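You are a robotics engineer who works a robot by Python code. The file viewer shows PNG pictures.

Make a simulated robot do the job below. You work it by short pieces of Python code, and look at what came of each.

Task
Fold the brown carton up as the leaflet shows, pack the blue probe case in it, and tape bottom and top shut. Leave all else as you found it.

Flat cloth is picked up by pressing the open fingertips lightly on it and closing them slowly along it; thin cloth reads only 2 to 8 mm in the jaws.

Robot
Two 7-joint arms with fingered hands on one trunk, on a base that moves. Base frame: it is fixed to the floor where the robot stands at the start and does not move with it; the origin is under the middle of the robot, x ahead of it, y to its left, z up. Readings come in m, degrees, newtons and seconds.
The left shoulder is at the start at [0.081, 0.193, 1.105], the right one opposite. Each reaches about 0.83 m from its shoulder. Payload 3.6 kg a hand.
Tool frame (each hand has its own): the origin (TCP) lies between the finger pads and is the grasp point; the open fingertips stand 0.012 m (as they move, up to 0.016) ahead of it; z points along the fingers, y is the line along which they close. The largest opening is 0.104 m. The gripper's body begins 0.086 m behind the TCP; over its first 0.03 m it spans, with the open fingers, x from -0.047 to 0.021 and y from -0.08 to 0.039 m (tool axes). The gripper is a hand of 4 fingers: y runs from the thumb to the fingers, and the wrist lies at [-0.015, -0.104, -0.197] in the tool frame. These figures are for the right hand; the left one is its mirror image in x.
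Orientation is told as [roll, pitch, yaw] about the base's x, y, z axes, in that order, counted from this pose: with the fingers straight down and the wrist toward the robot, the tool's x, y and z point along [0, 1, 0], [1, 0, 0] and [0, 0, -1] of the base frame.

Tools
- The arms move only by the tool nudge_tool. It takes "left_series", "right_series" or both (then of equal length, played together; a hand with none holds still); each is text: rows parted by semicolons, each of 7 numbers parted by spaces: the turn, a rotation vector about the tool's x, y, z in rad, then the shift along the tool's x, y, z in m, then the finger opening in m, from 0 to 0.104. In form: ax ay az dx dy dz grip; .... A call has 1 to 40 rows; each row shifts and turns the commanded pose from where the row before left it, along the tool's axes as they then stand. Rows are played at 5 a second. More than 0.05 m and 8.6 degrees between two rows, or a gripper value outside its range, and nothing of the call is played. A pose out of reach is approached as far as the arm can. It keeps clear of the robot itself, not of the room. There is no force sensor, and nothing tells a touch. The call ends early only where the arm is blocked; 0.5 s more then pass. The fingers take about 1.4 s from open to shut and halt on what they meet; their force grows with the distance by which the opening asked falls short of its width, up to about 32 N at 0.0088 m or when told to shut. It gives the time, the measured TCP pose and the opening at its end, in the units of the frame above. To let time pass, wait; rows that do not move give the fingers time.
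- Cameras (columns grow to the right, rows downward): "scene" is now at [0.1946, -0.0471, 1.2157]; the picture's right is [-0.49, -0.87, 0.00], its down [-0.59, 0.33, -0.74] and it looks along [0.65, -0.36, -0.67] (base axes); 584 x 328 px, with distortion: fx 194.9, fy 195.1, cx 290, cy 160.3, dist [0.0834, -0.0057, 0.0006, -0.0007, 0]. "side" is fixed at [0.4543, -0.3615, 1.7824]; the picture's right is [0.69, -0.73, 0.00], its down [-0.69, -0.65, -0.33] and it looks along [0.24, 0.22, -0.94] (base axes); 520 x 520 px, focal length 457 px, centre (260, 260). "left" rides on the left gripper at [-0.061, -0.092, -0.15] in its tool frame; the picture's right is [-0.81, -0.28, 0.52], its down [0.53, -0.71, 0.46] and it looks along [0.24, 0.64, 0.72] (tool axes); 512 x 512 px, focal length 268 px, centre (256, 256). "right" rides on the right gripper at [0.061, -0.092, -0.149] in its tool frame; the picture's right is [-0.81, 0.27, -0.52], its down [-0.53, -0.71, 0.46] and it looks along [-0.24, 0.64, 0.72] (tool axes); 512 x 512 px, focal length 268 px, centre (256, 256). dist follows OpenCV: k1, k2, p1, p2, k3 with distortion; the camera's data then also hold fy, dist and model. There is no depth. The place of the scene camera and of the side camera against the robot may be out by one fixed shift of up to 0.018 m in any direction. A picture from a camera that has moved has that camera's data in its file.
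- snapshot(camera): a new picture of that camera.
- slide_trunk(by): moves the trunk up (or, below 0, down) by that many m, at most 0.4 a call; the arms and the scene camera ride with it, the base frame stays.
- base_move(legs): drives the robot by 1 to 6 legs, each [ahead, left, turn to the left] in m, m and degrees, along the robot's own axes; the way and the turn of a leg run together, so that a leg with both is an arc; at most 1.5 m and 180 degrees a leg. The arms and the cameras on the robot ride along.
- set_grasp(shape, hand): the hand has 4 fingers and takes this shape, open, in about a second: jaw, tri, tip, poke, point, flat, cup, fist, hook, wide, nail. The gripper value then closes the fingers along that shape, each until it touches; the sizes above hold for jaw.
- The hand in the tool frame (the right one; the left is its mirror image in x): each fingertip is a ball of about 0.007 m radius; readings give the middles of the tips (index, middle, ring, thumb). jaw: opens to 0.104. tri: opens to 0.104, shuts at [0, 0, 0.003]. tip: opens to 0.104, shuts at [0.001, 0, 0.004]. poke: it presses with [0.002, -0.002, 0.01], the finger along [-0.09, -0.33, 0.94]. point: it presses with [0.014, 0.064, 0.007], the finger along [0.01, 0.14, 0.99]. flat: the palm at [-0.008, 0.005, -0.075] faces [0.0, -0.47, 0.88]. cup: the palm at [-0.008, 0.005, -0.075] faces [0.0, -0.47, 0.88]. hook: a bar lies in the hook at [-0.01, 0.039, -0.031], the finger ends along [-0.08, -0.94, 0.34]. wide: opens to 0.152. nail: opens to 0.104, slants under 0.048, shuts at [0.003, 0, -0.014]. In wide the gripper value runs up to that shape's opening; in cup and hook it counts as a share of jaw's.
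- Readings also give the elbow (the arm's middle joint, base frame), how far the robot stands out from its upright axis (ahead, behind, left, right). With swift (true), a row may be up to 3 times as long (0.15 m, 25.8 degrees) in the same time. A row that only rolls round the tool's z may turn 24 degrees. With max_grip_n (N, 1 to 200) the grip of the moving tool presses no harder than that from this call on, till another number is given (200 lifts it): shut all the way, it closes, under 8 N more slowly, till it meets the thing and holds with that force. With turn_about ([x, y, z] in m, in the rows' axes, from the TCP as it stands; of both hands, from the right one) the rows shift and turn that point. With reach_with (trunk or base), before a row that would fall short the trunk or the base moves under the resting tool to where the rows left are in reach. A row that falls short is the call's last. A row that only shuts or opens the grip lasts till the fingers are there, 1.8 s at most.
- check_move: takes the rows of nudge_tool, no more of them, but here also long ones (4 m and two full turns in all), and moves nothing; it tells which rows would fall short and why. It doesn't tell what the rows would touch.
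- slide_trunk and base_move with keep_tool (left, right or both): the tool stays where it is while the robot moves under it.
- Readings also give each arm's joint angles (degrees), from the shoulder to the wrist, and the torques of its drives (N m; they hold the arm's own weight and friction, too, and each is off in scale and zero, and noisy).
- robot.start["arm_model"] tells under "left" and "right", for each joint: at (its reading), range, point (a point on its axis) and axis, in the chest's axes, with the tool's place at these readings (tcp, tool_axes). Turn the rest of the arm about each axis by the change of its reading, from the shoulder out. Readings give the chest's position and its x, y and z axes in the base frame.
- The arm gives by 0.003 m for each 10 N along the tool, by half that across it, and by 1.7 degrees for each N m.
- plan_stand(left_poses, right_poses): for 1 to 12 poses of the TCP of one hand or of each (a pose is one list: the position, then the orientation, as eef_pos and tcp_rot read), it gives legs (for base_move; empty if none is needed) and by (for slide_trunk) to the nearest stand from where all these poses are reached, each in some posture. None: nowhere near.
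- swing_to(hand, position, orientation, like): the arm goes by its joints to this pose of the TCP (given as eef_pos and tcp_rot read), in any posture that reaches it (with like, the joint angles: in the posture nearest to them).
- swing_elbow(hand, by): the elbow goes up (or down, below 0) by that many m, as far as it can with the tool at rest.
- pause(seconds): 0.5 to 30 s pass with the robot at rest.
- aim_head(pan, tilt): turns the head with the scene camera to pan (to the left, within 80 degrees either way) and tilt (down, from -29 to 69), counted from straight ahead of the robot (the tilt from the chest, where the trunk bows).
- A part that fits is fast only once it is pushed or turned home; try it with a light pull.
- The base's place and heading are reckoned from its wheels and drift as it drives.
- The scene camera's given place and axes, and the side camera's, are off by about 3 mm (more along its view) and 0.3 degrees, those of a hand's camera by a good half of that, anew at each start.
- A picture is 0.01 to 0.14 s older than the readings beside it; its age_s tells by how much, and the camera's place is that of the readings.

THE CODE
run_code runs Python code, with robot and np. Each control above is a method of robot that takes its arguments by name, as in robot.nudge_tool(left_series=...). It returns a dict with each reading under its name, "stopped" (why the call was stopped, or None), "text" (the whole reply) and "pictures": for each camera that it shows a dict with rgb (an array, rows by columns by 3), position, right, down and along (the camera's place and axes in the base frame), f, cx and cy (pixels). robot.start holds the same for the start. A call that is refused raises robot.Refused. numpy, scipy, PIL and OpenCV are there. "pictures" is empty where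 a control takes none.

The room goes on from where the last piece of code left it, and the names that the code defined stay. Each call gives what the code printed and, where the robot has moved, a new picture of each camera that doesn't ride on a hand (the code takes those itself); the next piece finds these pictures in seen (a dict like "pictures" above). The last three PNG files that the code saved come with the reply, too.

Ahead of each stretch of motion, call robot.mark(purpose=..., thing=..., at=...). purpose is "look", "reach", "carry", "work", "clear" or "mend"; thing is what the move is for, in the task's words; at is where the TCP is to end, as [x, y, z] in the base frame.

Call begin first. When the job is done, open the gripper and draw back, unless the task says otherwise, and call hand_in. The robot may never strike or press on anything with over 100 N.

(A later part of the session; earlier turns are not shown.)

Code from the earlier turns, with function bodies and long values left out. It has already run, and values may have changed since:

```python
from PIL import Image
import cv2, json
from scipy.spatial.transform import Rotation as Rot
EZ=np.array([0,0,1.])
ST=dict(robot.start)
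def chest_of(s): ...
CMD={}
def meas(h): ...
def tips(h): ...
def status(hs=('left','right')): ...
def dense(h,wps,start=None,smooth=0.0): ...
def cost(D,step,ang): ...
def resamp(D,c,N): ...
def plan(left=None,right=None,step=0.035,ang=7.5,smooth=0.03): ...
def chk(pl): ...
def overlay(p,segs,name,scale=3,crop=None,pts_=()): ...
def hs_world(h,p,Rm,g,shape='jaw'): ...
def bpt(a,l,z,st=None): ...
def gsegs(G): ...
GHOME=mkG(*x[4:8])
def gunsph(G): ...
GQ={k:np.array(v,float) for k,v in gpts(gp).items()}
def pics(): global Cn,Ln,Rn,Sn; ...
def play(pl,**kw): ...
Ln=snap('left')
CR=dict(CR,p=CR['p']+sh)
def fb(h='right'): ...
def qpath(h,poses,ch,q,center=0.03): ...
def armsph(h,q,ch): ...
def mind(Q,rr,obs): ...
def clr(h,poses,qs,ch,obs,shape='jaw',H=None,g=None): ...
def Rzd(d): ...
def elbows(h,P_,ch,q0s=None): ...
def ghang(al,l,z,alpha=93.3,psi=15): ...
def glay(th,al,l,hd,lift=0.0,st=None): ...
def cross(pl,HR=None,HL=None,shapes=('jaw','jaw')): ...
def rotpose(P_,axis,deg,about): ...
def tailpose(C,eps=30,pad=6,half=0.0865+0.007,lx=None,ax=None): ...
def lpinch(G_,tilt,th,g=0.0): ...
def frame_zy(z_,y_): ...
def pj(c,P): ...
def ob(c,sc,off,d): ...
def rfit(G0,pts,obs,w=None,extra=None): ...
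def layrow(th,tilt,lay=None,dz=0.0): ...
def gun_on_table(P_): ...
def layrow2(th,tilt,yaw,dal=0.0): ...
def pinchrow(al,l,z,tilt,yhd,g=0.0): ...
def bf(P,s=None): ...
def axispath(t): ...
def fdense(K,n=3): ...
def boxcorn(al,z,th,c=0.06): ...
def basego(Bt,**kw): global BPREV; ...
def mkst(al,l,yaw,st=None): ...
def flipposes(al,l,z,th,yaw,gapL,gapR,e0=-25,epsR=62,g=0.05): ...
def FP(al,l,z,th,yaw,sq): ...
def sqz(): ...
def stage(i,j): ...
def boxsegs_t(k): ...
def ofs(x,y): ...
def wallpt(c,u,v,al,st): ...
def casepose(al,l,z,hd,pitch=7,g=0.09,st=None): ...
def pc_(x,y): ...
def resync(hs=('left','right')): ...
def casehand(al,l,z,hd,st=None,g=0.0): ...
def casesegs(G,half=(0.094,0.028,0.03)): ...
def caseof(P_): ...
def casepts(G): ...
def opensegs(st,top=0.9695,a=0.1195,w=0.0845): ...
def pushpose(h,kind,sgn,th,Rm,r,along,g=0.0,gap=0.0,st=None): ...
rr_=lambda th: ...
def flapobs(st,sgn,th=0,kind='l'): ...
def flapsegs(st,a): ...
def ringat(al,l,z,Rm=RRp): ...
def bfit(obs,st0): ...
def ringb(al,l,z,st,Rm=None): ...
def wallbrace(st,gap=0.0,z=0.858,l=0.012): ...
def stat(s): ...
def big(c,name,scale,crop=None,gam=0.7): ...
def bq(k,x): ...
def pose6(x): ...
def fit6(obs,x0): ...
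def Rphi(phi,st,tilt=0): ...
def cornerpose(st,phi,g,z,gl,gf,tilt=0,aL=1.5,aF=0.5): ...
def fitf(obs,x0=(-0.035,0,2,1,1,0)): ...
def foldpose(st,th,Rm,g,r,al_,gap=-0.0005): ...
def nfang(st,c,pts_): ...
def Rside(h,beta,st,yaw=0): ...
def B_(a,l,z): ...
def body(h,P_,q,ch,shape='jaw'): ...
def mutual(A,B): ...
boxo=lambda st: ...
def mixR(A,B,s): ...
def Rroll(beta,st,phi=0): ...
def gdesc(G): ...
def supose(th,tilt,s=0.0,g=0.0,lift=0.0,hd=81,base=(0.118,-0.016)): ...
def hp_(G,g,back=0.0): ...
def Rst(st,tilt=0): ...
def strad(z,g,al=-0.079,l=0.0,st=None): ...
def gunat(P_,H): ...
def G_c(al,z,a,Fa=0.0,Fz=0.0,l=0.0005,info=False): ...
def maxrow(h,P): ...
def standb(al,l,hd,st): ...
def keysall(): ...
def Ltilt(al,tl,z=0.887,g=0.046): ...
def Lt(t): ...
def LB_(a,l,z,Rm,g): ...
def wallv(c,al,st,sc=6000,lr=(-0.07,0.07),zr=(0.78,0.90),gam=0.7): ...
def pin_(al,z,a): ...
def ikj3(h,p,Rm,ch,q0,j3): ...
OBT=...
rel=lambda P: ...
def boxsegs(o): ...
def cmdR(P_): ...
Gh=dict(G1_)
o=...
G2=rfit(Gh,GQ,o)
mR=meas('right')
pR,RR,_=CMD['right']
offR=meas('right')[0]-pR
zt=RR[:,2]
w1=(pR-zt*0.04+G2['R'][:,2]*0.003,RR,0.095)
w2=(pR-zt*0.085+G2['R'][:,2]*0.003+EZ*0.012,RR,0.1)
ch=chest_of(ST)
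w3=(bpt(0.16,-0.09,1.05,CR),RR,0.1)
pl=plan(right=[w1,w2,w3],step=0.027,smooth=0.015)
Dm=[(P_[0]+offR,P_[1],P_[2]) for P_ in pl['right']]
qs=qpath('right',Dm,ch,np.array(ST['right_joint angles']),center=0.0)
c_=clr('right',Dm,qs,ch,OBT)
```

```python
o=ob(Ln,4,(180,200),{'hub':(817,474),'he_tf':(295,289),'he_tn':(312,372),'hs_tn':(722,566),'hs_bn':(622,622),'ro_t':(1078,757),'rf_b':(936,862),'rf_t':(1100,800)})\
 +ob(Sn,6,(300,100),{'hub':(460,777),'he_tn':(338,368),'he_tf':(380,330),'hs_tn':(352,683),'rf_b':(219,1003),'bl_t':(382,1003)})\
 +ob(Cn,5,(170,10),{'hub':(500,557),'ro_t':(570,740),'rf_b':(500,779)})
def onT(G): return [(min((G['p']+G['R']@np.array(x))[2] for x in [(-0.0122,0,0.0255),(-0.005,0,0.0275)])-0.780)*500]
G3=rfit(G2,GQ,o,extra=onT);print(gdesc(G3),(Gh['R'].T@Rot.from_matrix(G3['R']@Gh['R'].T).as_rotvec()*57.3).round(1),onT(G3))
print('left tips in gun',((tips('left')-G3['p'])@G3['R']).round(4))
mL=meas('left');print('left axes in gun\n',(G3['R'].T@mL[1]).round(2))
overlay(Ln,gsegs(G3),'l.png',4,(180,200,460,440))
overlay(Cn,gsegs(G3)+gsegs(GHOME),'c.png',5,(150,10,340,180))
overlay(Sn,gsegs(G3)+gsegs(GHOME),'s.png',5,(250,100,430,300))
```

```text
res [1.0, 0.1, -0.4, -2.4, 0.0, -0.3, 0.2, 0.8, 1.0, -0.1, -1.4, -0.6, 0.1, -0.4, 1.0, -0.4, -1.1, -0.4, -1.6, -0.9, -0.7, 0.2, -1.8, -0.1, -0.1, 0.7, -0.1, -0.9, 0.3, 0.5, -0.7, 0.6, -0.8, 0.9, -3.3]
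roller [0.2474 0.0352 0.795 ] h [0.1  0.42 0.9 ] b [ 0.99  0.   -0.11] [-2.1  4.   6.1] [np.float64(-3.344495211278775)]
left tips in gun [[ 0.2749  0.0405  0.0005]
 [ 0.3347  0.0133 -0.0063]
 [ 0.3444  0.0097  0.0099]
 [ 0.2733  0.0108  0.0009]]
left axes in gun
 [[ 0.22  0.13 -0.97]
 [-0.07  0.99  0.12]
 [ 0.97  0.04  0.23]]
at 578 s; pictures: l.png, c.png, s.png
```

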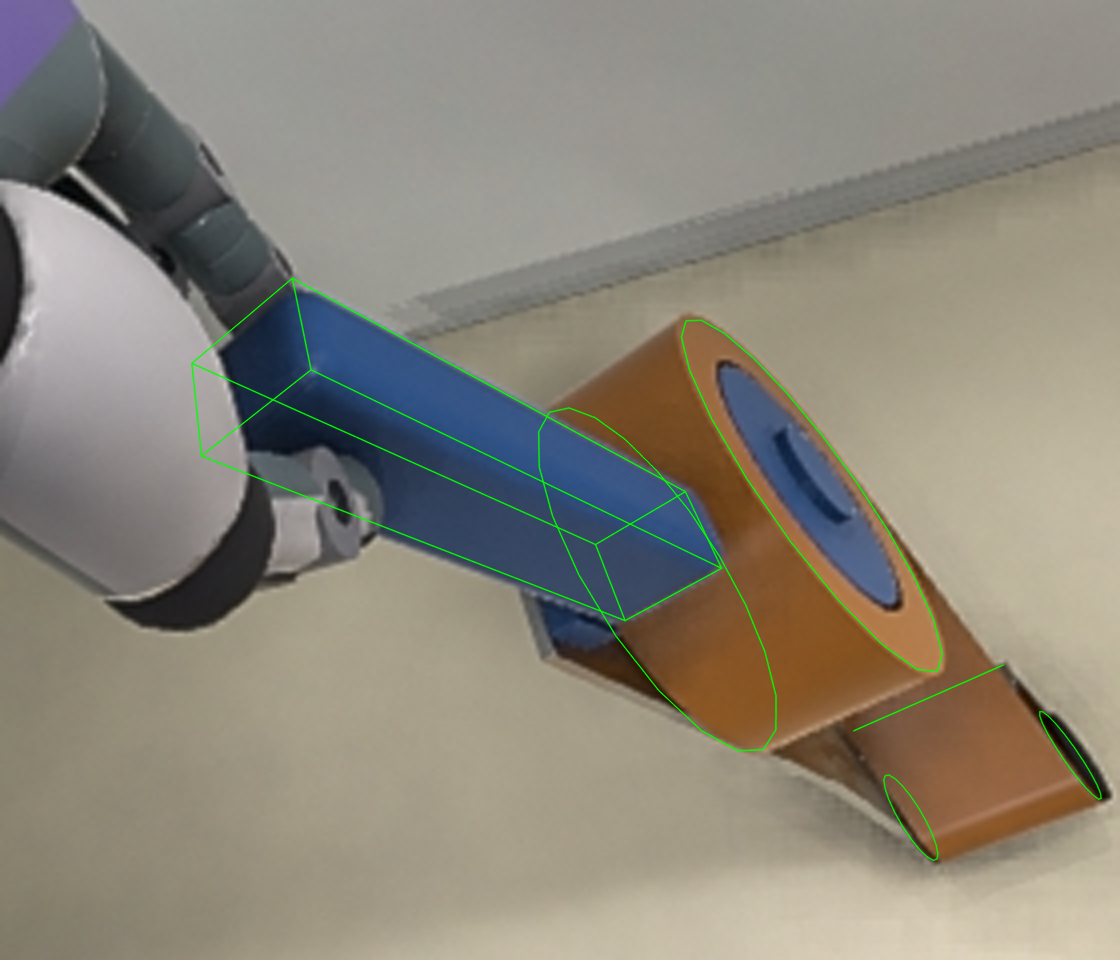

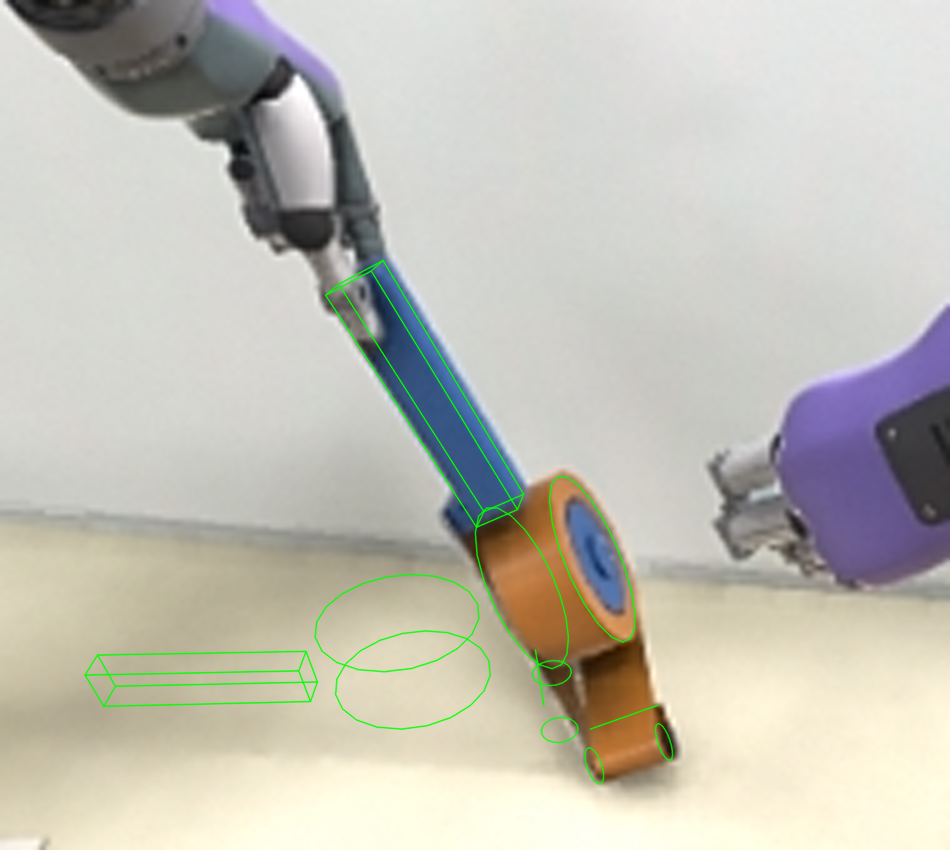

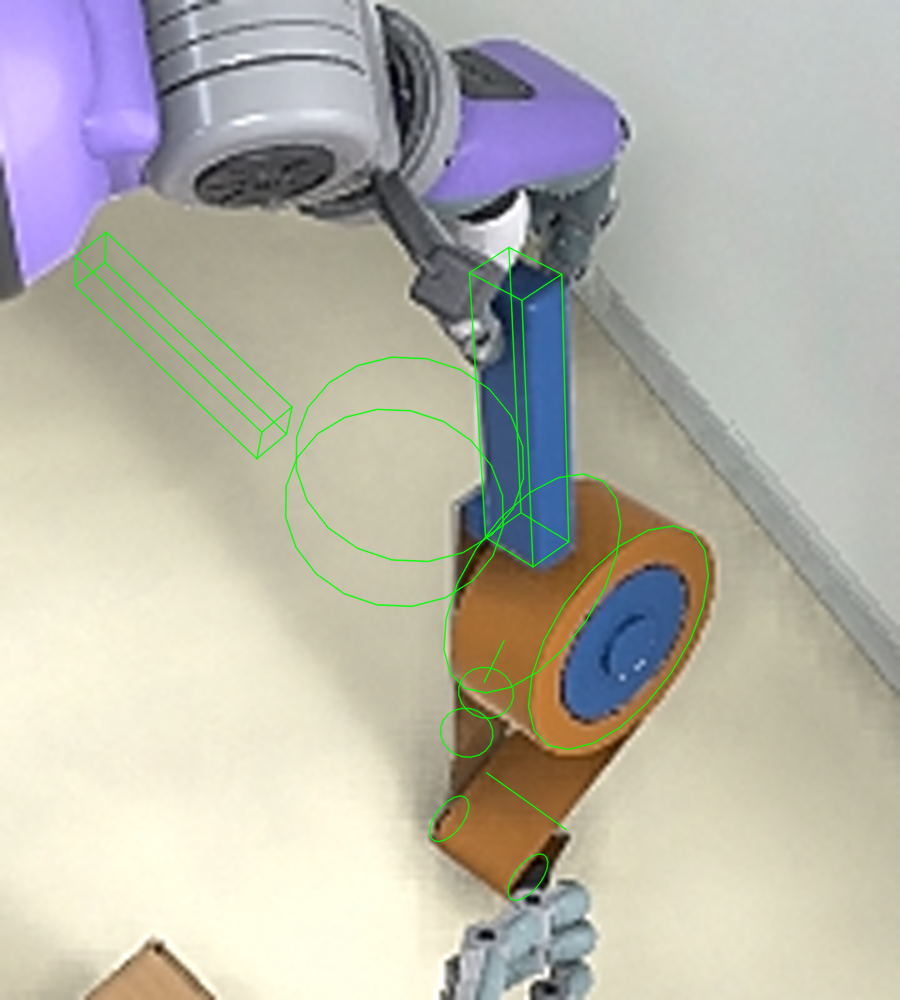

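```python
ch=chest_of(ST);qL=np.array(ST['left_joint angles'])
mL=meas('left');offL=mL[0]-CMD['left'][0]
pin0=mL[0]+mL[1]@[0,0,0.002];print('pinch',bf(pin0),'home pinch',bf(GHOME['p']+GHOME['R']@[0.274,0.0316,0]))
C0=G3['p']+G3['R']@[-0.0122,0,0.0255];print('contact',bf(C0),np.linalg.norm(pin0-C0))
Lg=np.linalg.norm(pin0-C0);zc=C0[2]
def Rl(tilt,hd=95): return supose(0,tilt,hd=hd)[1][1]
def lp(al,l,z,tilt,g=0.0,hd=95):
    Rm=Rl(tilt,hd);return (bpt(al,l,z,CR)-Rm@[0,0,0.002]-offL,Rm,g)
def wp(z,al,c,tilt):
    hl=np.sqrt(Lg**2-(z-zc)**2);return lp(al,c[1]+np.sqrt(hl**2-(al-c[0])**2),z,tilt)
for tf in(-15,-22,-30):
    W=[wp(1.03,0.311,(0.256,0.068),10),wp(1.0,0.311,(0.258,0.073),6),wp(0.96,0.306,(0.258,0.074),0),wp(0.92,0.301,(0.258,0.075),tf*0.35),wp(0.875,0.297,(0.258,0.075),tf*0.7),wp(0.835,0.295,(0.258,0.075),tf*0.92),wp(0.806,0.294,(0.258,0.075),tf)]
    pl=plan(left=W,step=0.02,ang=4,smooth=0.01)
    for cen in(0.0,0.03):
        qs=qpath('left',pl['left'],ch,qL,center=cen)
        print(tf,cen,len(pl['left']),clr('left',pl['left'],qs,ch,OBT,shape='tip',g=0.02),np.round(qs[-1][0]))
print([bf(w[0]).round(3).tolist() for w in W])
```

```text
pinch [0.2972 0.1522 1.04  ] home pinch [0.2899 0.361  0.807 ]
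contact [0.2451 0.0531 0.7733] 0.2892759462950334
-15 0.0 17 {('hand', 'table'): (0.017, 16), ('hand', 'leaflet'): (0.023, 14), ('arm', 'leaflet'): (0.008, 16)} [ 113.   29. -109.   48.   67.  -40.   30.]
-15 0.03 17 {('hand', 'table'): (0.017, 16), ('hand', 'leaflet'): (0.023, 14), ('arm', 'leaflet'): (0.006, 16)} [ 94.  27. -58.  48.  36. -55.  14.]
-22 0.0 17 {('hand', 'table'): (0.017, 16), ('hand', 'leaflet'): (0.041, 13), ('arm', 'leaflet'): (0.023, 16)} [ 114.   27. -112.   49.   60.  -44.   36.]
-22 0.03 17 {('hand', 'table'): (0.017, 16), ('hand', 'leaflet'): (0.041, 13), ('arm', 'leaflet'): (0.022, 16)} [ 94.  25. -59.  49.  28. -58.  18.]
-30 0.0 17 {('hand', 'table'): (0.016, 16), ('hand', 'leaflet'): (0.058, 13), ('arm', 'leaflet'): (0.042, 14)} [ 115.   23. -116.   49.   53.  -48.   41.]
-30 0.03 17 {('hand', 'table'): (0.016, 16), ('hand', 'leaflet'): (0.058, 13), ('arm', 'leaflet'): (0.036, 16)} [ 93.  23. -61.  49.  20. -61.  20.]
[[0.311, 0.189, 1.033], [0.311, 0.244, 1.003], [0.306, 0.289, 0.963], [0.301, 0.319, 0.923], [0.297, 0.341, 0.878], [0.295, 0.353, 0.838], [0.294, 0.358, 0.809]]
at 578 s; pictures: none, as the robot has not moved
```

```python
pl=plan(left=W[:-1],step=0.018,ang=4,smooth=0.01)
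if chk(pl):
    robot.mark(purpose='carry',thing='tape gun',at=W[-1][0].tolist())
    r=play(pl);print(r['stopped'],ST['left_finger_gap'])
status(('left',));pics();print(fb('left'))
overlay(Ln,gsegs(GHOME),'l.png',2)
overlay(Cn,gsegs(GHOME),'c.png',4,(80,40,340,220))
overlay(Sn,gsegs(GHOME),'s.png',4,(190,90,430,300))
```

```text
check 18 rows: every row is in reach
left fingertips at the last pose, as now bent (base frame): [[0.941, 0.009, 0.834], [0.919, -0.011, 0.894], [0.919, 0.001, 0.907], [0.911, 0.012, 0.837]]
None 0.0188
left pos [0.9238 0.0088 0.8397] rpy [27.7 -0.3 -4.4] err mm [0.7 0.7 2. ] deg [ 0.1 -0.3  0.1] gap 0.0188
   q [118.6, 25.9, -115.6, 53.2, 56.4, -49.1, 39.3] tau [18.61, -0.2, 3.55, -1.15, -0.57, 0.03, 0.14]
t 581.8 base [0.1846, -0.2595, -1.3] chest [0.2411, -0.263, 1.1503] [0.8641, -0.0215, -0.5029]
[-1.4 -1.   1.4]
at 582 s; pictures: scene, side, l.png, c.png, s.png
```

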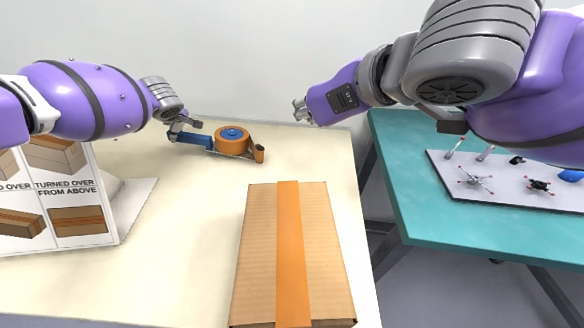

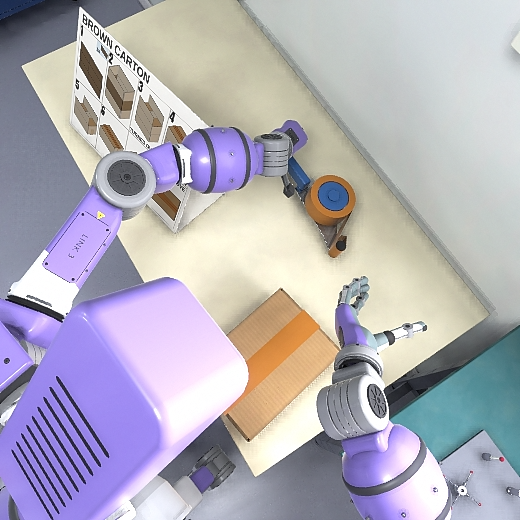

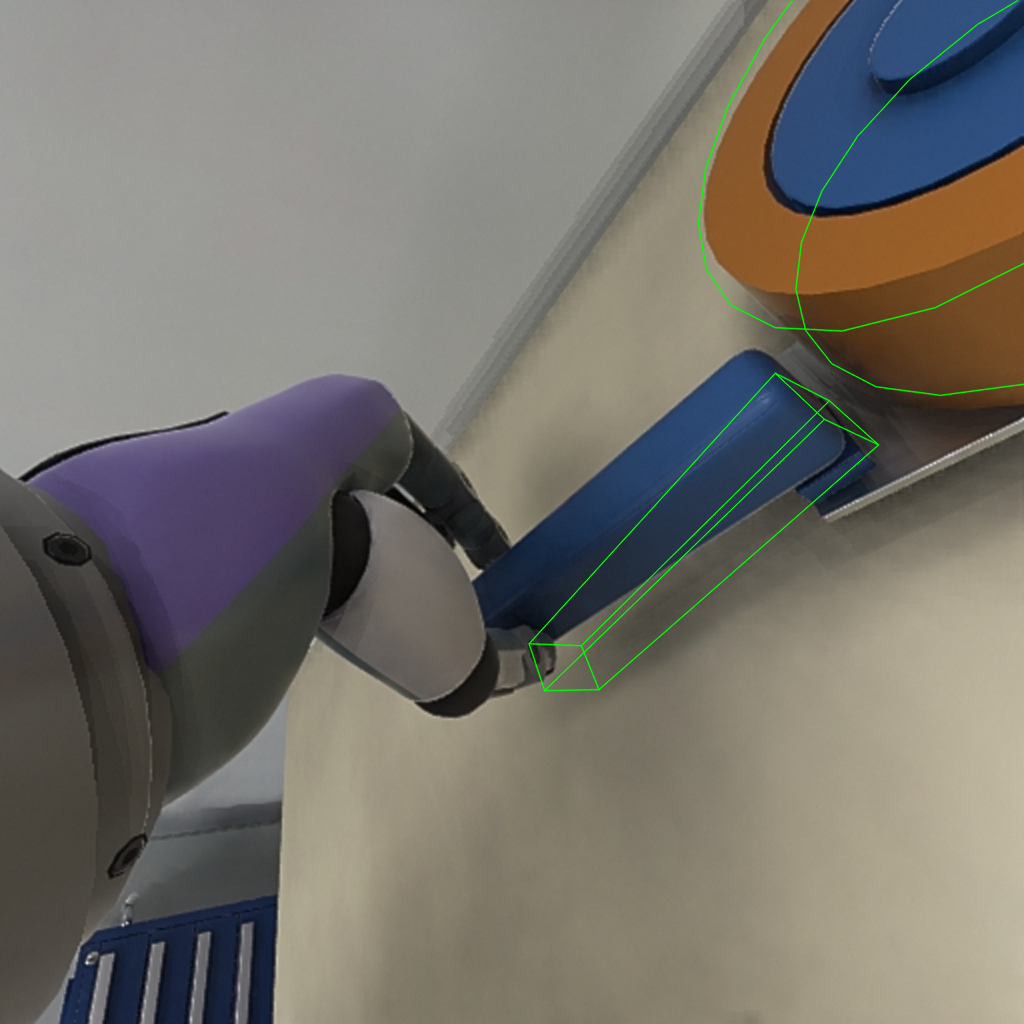

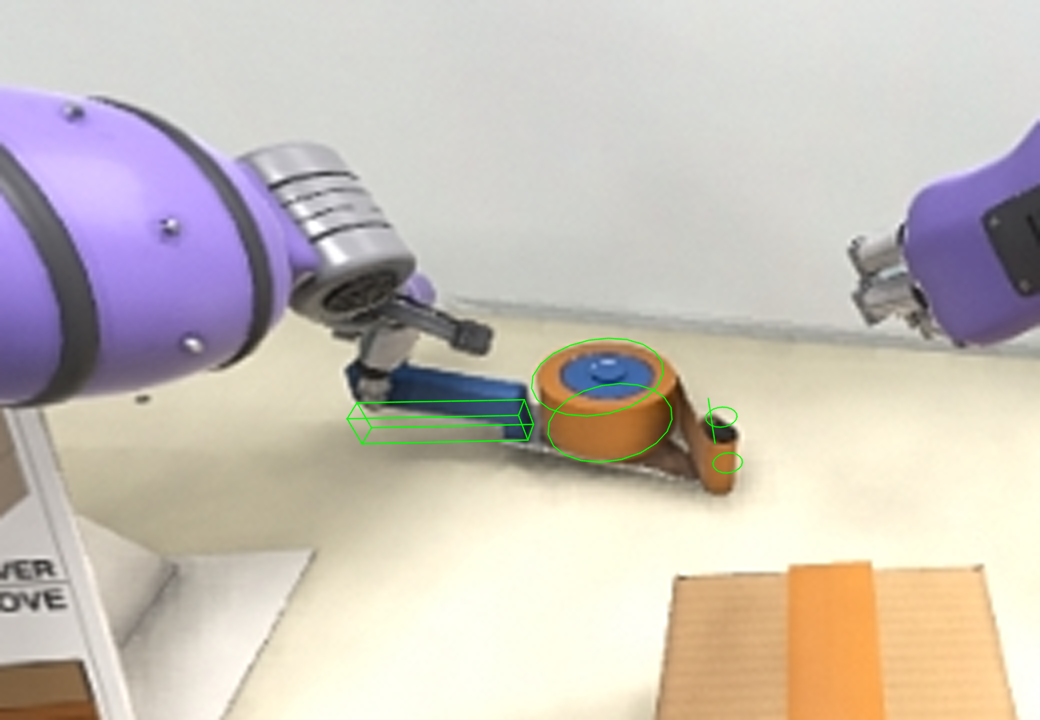

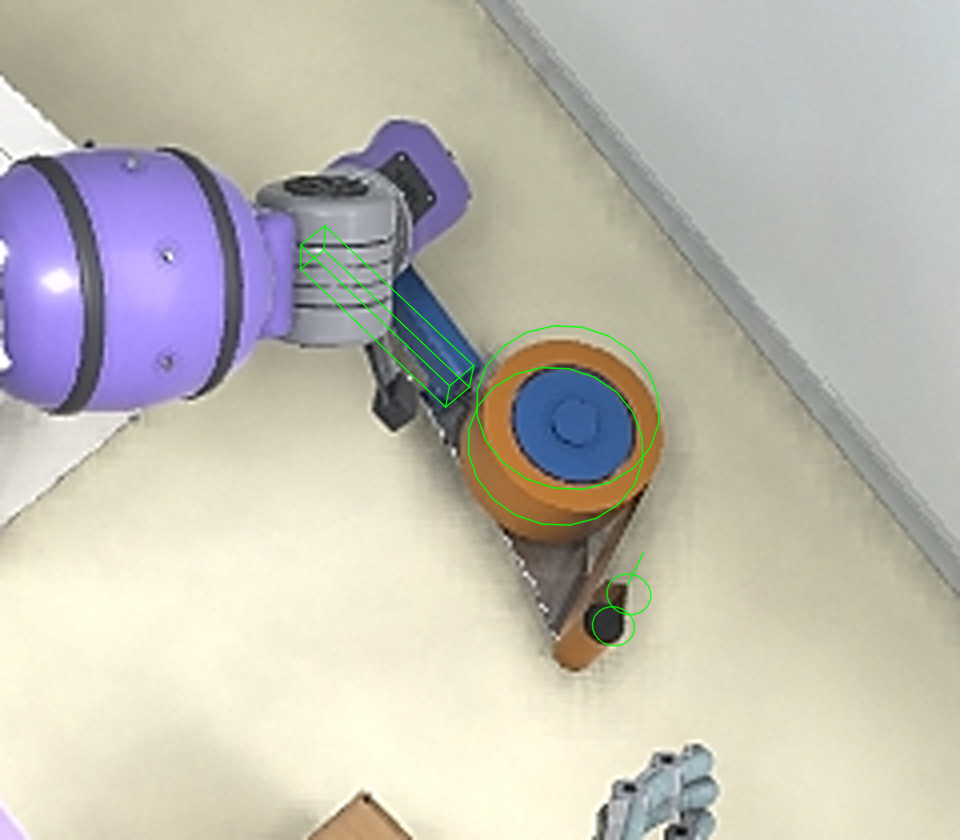

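```python
o=ob(Ln,2,(0,0),{'hs_tn':(785,385),'hs_tf':(752,345),'hs_bn':(848,450)})\
 +ob(Sn,4,(190,90),{'hub':(576,421),'ro_t':(607,623),'rf_b':(562,665),'bl_t':(626,587)})\
 +ob(Cn,4,(80,40),{'hub':(608,368),'ro_t':(722,433),'rf_b':(718,492),'hs_tn':(526,392),'he_tn':(347,372)})
G40=glay(6,0.26,0.085,91)
G4=rfit(G40,GQ,o);print(gdesc(G4))
print('left tips in gun',((tips('left')-G4['p'])@G4['R']).round(4))
for nm,x in {'roller':(-0.005,0,0.0275),'plate h':(0.17,0.015,0.0275),'plate h2':(0.17,0.05,0.0275),'roll far':(0.105,0.11,0.025),'pinch':(0.274,0.0316,0)}.items(): print(nm,bf(G4['p']+G4['R']@np.array(x)))
overlay(Ln,gsegs(G4),'l.png',2,pts_=list(tips('left')))
overlay(Cn,gsegs(G4),'c.png',7,(150,100,290,180),pts_=list(tips('left')))
big(Cn,'c0.png',7,(150,100,290,180))
```

```text
res [0.1, 0.7, 1.1, -1.7, -0.1, -0.4, -0.9, -0.9, 0.5, -2.2, -0.8, -0.8, -0.1, -2.5, -0.5, 1.7, -0.2, -0.4, -0.1, 0.8, -2.7, 1.1, -2.1, -1.5]
roller [0.258  0.0879 0.8084] h [0.04 0.99 0.16] b [ 0.97  0.   -0.26]
left tips in gun [[ 0.2705  0.0448  0.0026]
 [ 0.2569  0.014  -0.0522]
 [ 0.2719  0.0076 -0.0626]
 [ 0.2678  0.0149  0.0091]]
roller [0.2509 0.0873 0.7814]
plate h [0.2721 0.2601 0.8049]
plate h2 [0.3059 0.2602 0.796 ]
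roll far [0.3621 0.1958 0.7729]
pinch [0.2991 0.3584 0.8432]
at 582 s; pictures: l.png, c.png, c0.png
```

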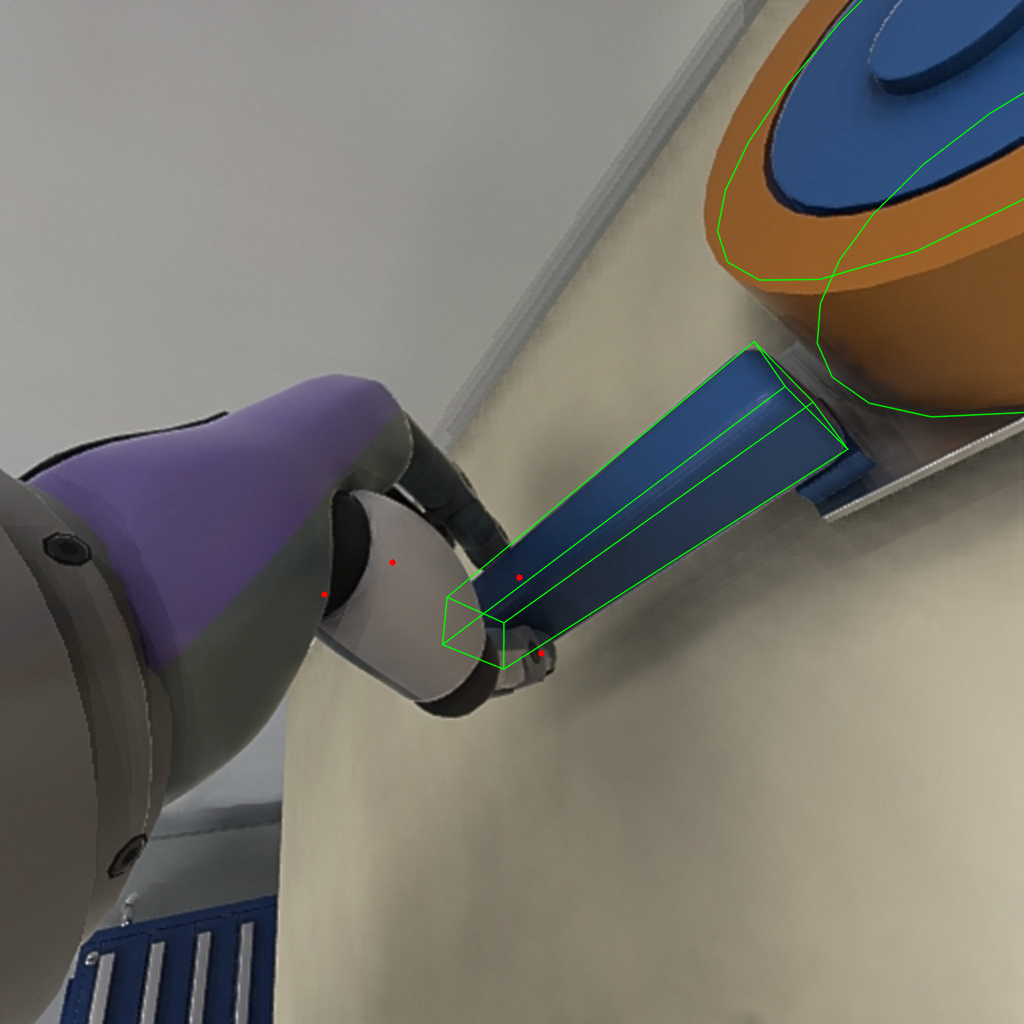

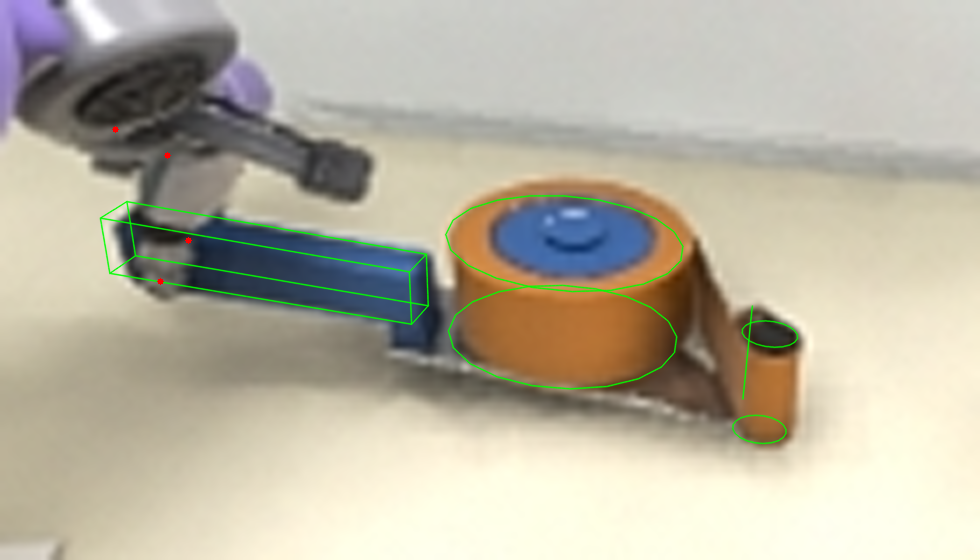

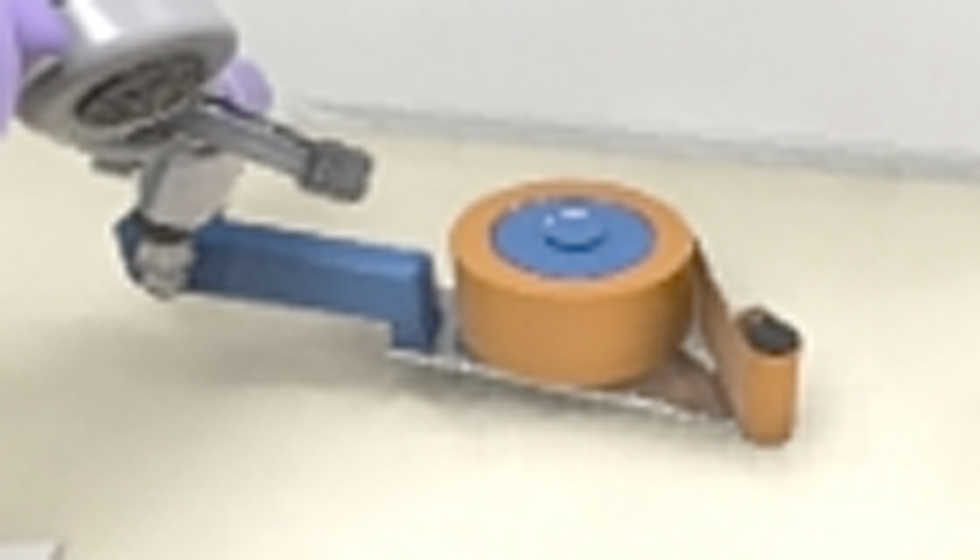

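```python
Wf=lp(0.295,0.360,0.803,-30,hd=99)
print(bf(Wf[0]),bf(CMD['left'][0]))
pl=plan(left=[Wf],step=0.009,ang=2,smooth=0)
qs=qpath('left',pl['left'],chest_of(ST),np.array(ST['left_joint angles']),center=0.0)
print(clr('left',pl['left'],qs,chest_of(ST),OBT,shape='tip',g=0.02))
robot.mark(purpose='carry',thing='tape gun',at=Wf[0].tolist())
r=play(pl);print(r['stopped'],ST['left_finger_gap'])
status(('left',));pics();print(fb('left'),[bf(t) for t in tips('left')])
overlay(Ln,gsegs(GHOME),'l.png',2)
overlay(Cn,gsegs(GHOME),'c.png',7,(150,100,290,180))
overlay(Sn,gsegs(GHOME),'s.png',4,(190,90,430,300))
```

```text
[0.2949 0.3581 0.8057] [0.2949 0.3533 0.8377]
{('hand', 'table'): (0.013, 3), ('arm', 'leaflet'): (0.044, 0)}
None 0.019
left pos [0.924  0.0132 0.8068] rpy [30.  -0.3 -0.6] err mm [0.1 0.4 1.1] deg [-0.  -0.3 -0.1] gap 0.019
   q [113.8, 21.2, -115.7, 45.0, 54.2, -49.5, 41.9] tau [17.76, 0.64, 2.09, -0.03, -0.25, -0.14, 0.15]
t 583.1 base [0.1846, -0.2595, -1.3] chest [0.2406, -0.263, 1.1504] [0.8644, -0.0215, -0.5024]
[ 0.2 -0.3  2.9] [array([0.3079, 0.361 , 0.8044]), array([0.2958, 0.3353, 0.861 ]), array([0.292 , 0.3476, 0.8754]), array([0.2776, 0.358 , 0.805 ])]
at 583 s; pictures: scene, side, l.png, c.png, s.png
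```

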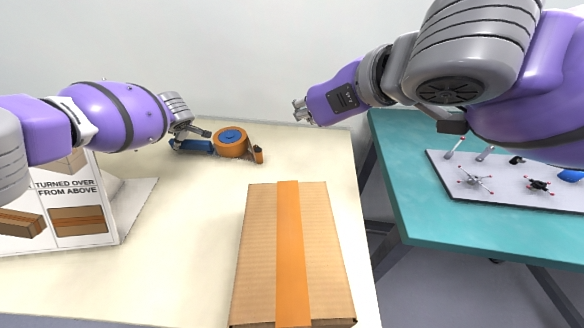

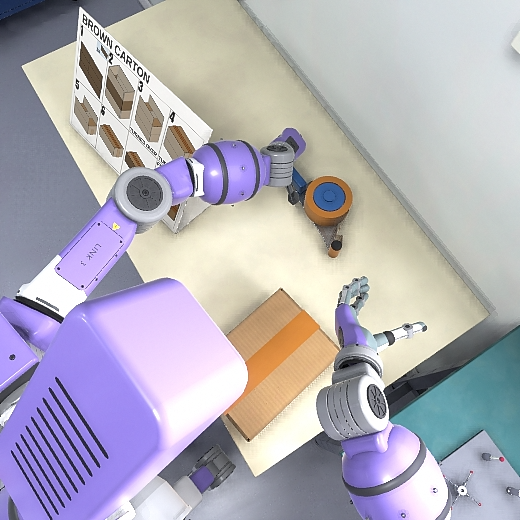

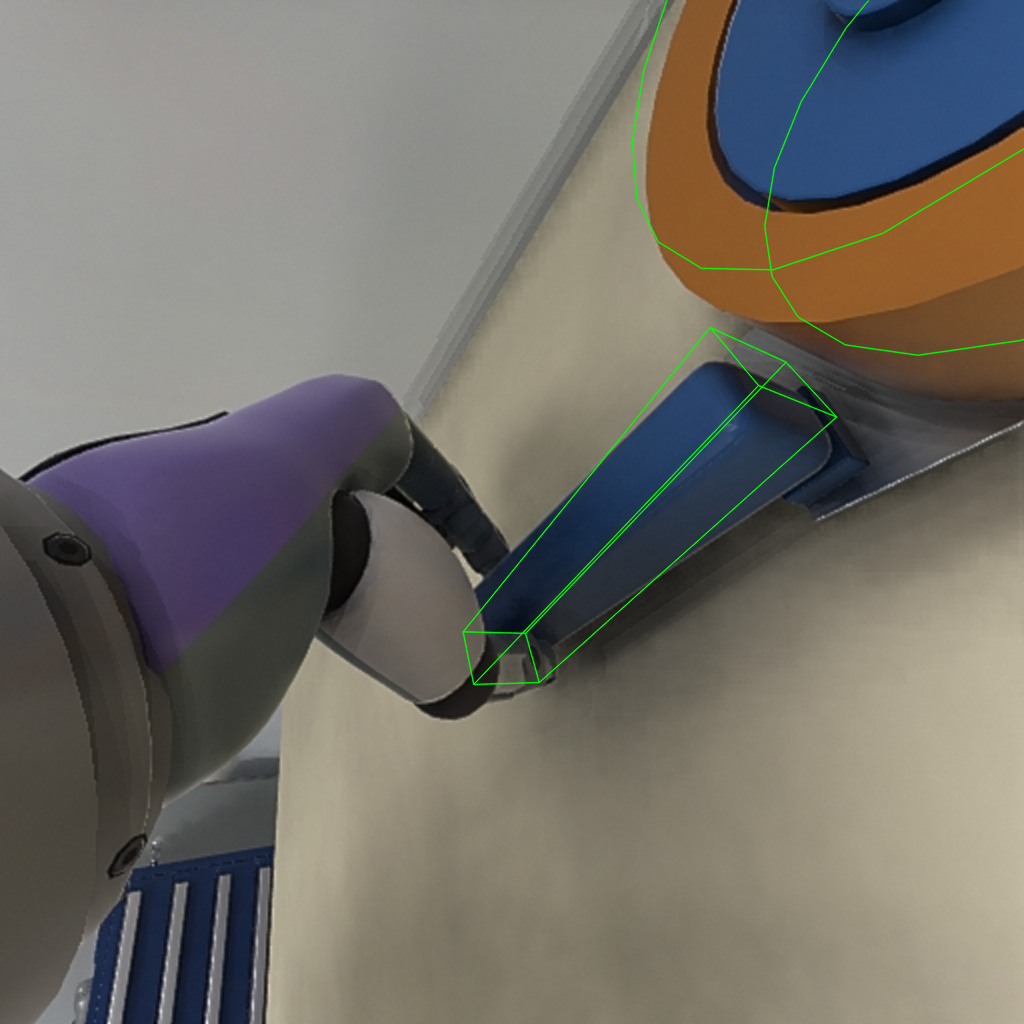

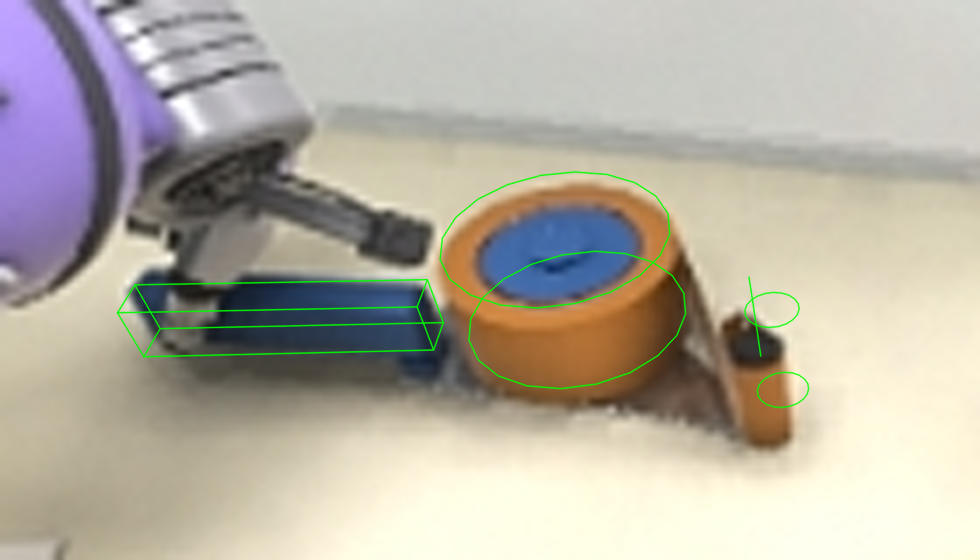

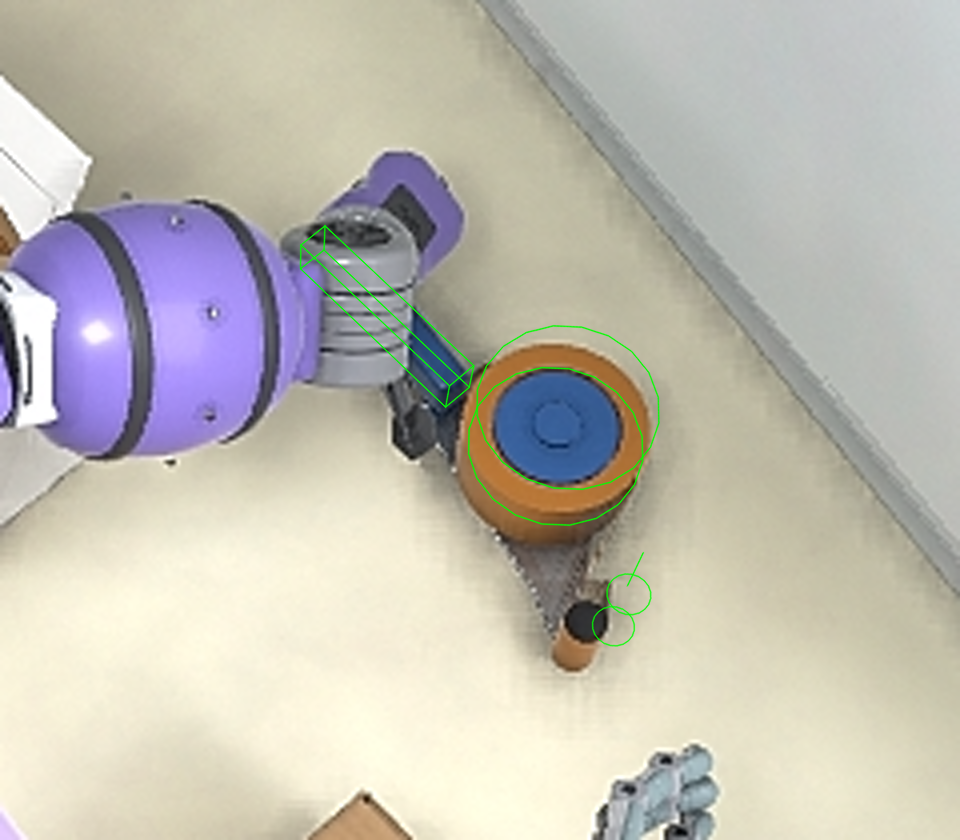

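```python
pL,RL,_=CMD['left']
w0=(pL,RL,0.05)
w1=(pL-RL[:,2]*0.055,RL,0.07)
w2=(bpt(0.27,0.28,0.96,CR),Rl(-25,97),0.095)
w3=(bpt(0.22,0.22,1.08,CR),Rl(-15,95),0.1)
D0=dense('left',[w1,w2,w3],start=w0,smooth=0.02)
cs=cost(D0,0.03,6);rows=resamp(D0,cs,int(np.ceil(cs[-1])))
ch=chest_of(ST)
qs=qpath('left',[w0]+rows,ch,np.array(ST['left_joint angles']),center=0.0)
c_=clr('left',[w0]+rows,qs,ch,OBT,shape='tip');print(len(rows),c_,np.round(qs[-1][0]),min(q[2] for q in qs))
Gf=glay(0,0.253,0.087,88)
print([round(mutual(hs_world('left',*P_,'tip'),gunsph(Gf)),3) for P_ in [w0]+rows])
BR=body('right',(meas('right')[0],meas('right')[1],0.1),np.array(ST['right_joint angles']),ch)
print('to right arm',round(mutual(body('left',rows[-1],qs[-1][0],ch,'tip'),BR),3))
ok=chk({'left':[w0]+rows})
if ok and c_.get(('arm','leaflet'),(1,))[0]>0.03 and c_.get(('hand','leaflet'),(1,))[0]>0.03:
    robot.mark(purpose='clear',thing='tape gun',at=w3[0].tolist())
    r=play({'left':[w0]+rows});print(r['stopped'])
status();pics()
s0=robot.start['pictures']['side']
Image.fromarray(np.hstack([cv2.resize(np.asarray(x['rgb']).astype(np.uint8),None,fx=1.8,fy=1.8,interpolation=cv2.INTER_CUBIC) for x in(s0,Sn)])).save('s.png')
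big(Cn,'c.png',2.5,gam=1.0)
```

```text
11 {('hand', 'table'): (0.013, 0), ('arm', 'leaflet'): (0.046, 0)} [ 144.   33. -102.   85.   73.  -78.   45.] 25.550984810201783
[0.009, 0.017, 0.038, 0.059, 0.079, 0.102, 0.12, 0.139, 0.161, 0.185, 0.208, 0.232]
to right arm 0.175
check 12 rows: every row is in reach
left fingertips at the last pose, as now bent (base frame): [[0.84, -0.112, 1.077], [0.823, -0.118, 1.139], [0.823, -0.104, 1.149], [0.81, -0.108, 1.077]]
None
left pos [ 0.826  -0.1092  1.0784] rpy [15.3 -0.3 -4.3] err mm [-1.2  1.8 -1.6] deg [ 0.3 -0.3  0.2] gap 0.0974
   q [145.3, 33.4, -103.8, 86.1, 73.4, -77.1, 46.3] tau [15.43, -1.63, 5.72, -0.55, -0.32, 0.12, 0.05]
right pos [ 0.7205 -0.4101  1.0503] rpy [-68.2  32.   87.8] err mm [ 3.6 -3.3  0.3] deg [-0.3  0.2  0. ] gap 0.0967
   q [100.9, 54.8, -59.3, 133.5, 49.7, -72.0, -55.3] tau [12.59, 2.16, 8.37, 0.01, -0.74, 0.58, 0.1]
t 587.1 base [0.1847, -0.2595, -1.3] chest [0.2411, -0.263, 1.1506] [0.8643, -0.0215, -0.5026]
at 587 s; pictures: scene, side, s.png, c.png
```

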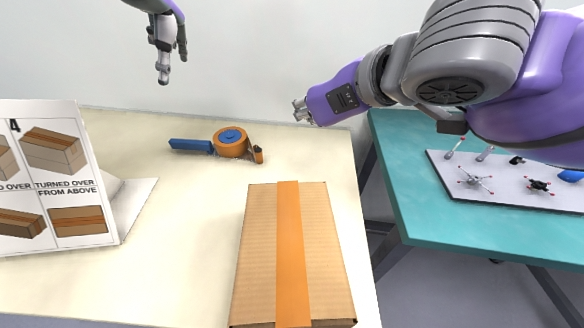

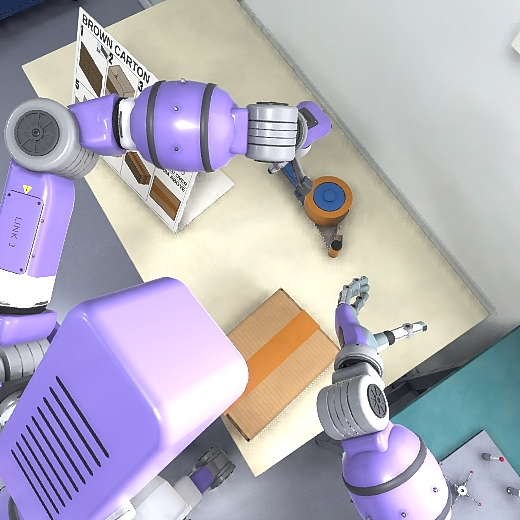

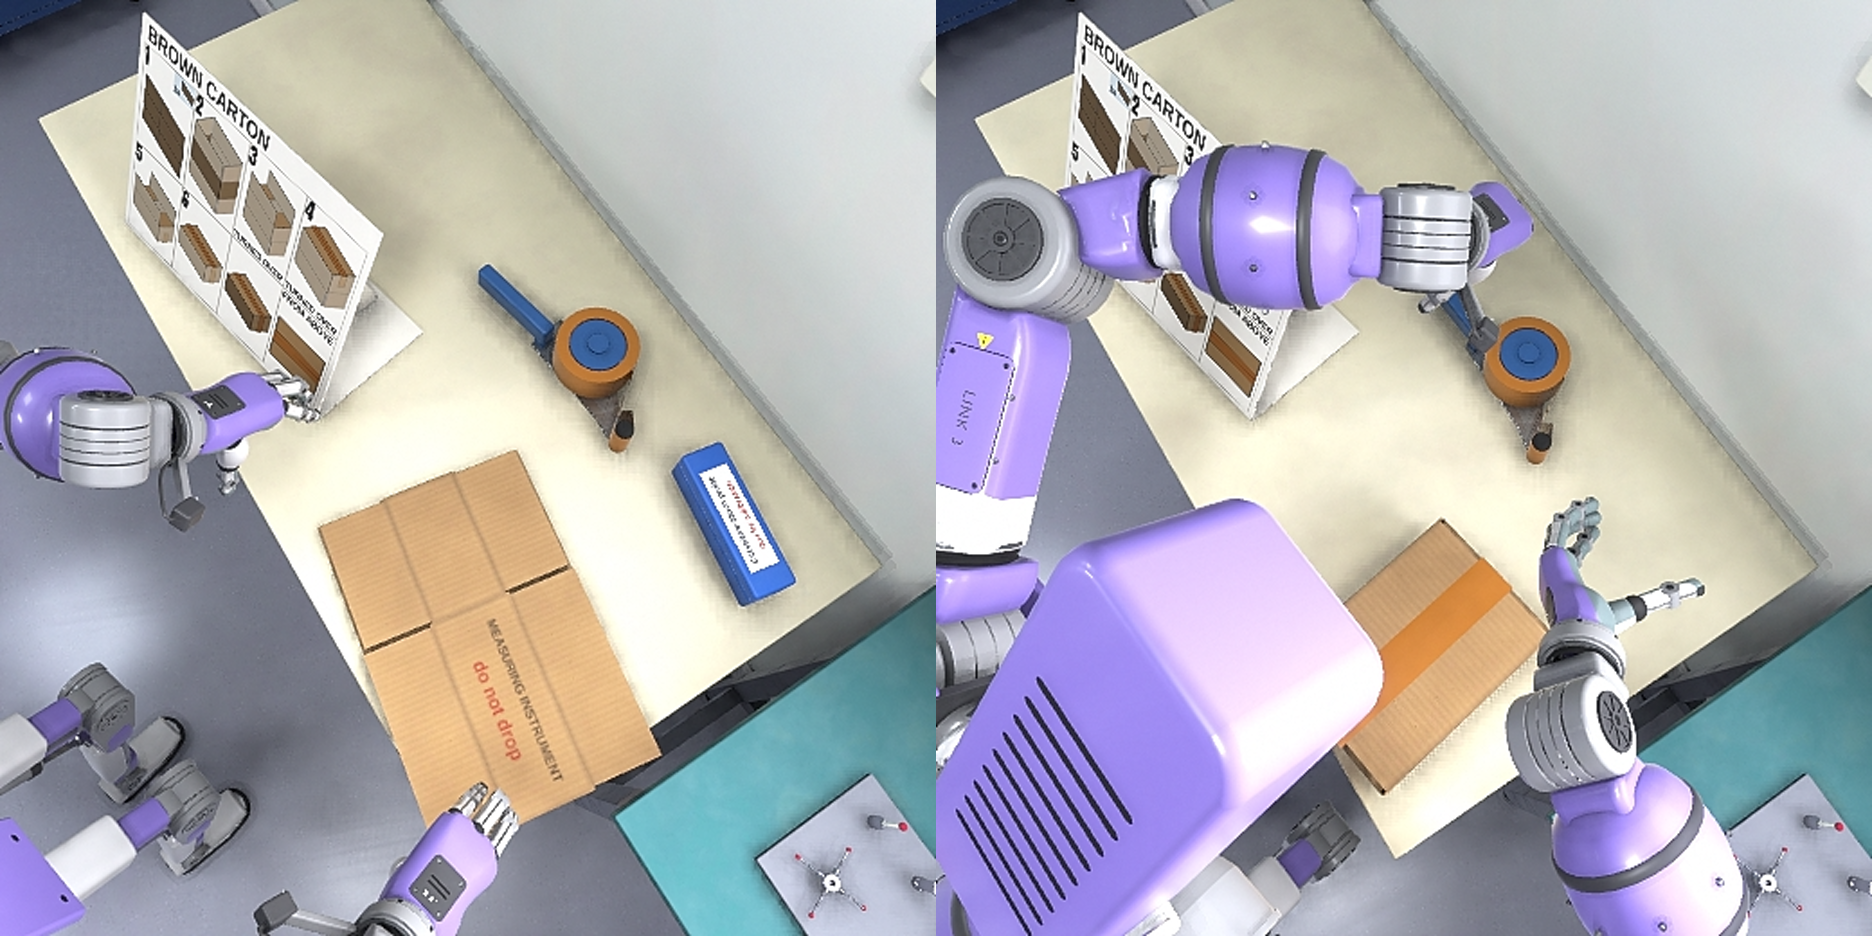

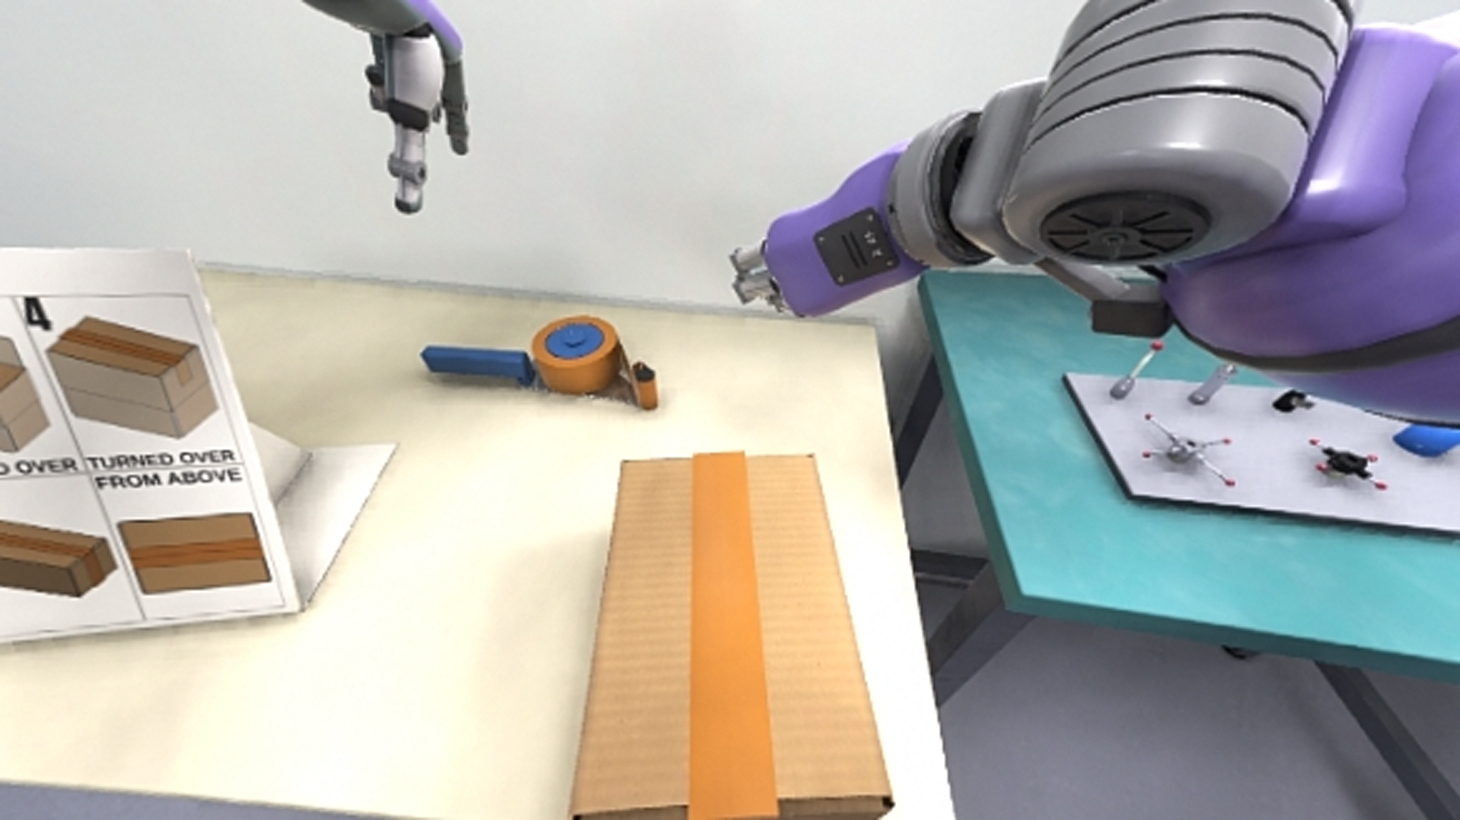

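```python
cr=(255,135,375,270)
Image.fromarray(np.hstack([cv2.resize(np.asarray(x['rgb']).astype(np.uint8)[cr[1]:cr[3],cr[0]:cr[2]],None,fx=7,fy=7,interpolation=cv2.INTER_CUBIC) for x in(s0,Sn)])).save('s.png')
big(Ln,'l.png',2,gam=0.8);big(Rn,'r.png',2,gam=0.8)
```

```text
at 587 s; pictures: s.png, l.png, r.png
```

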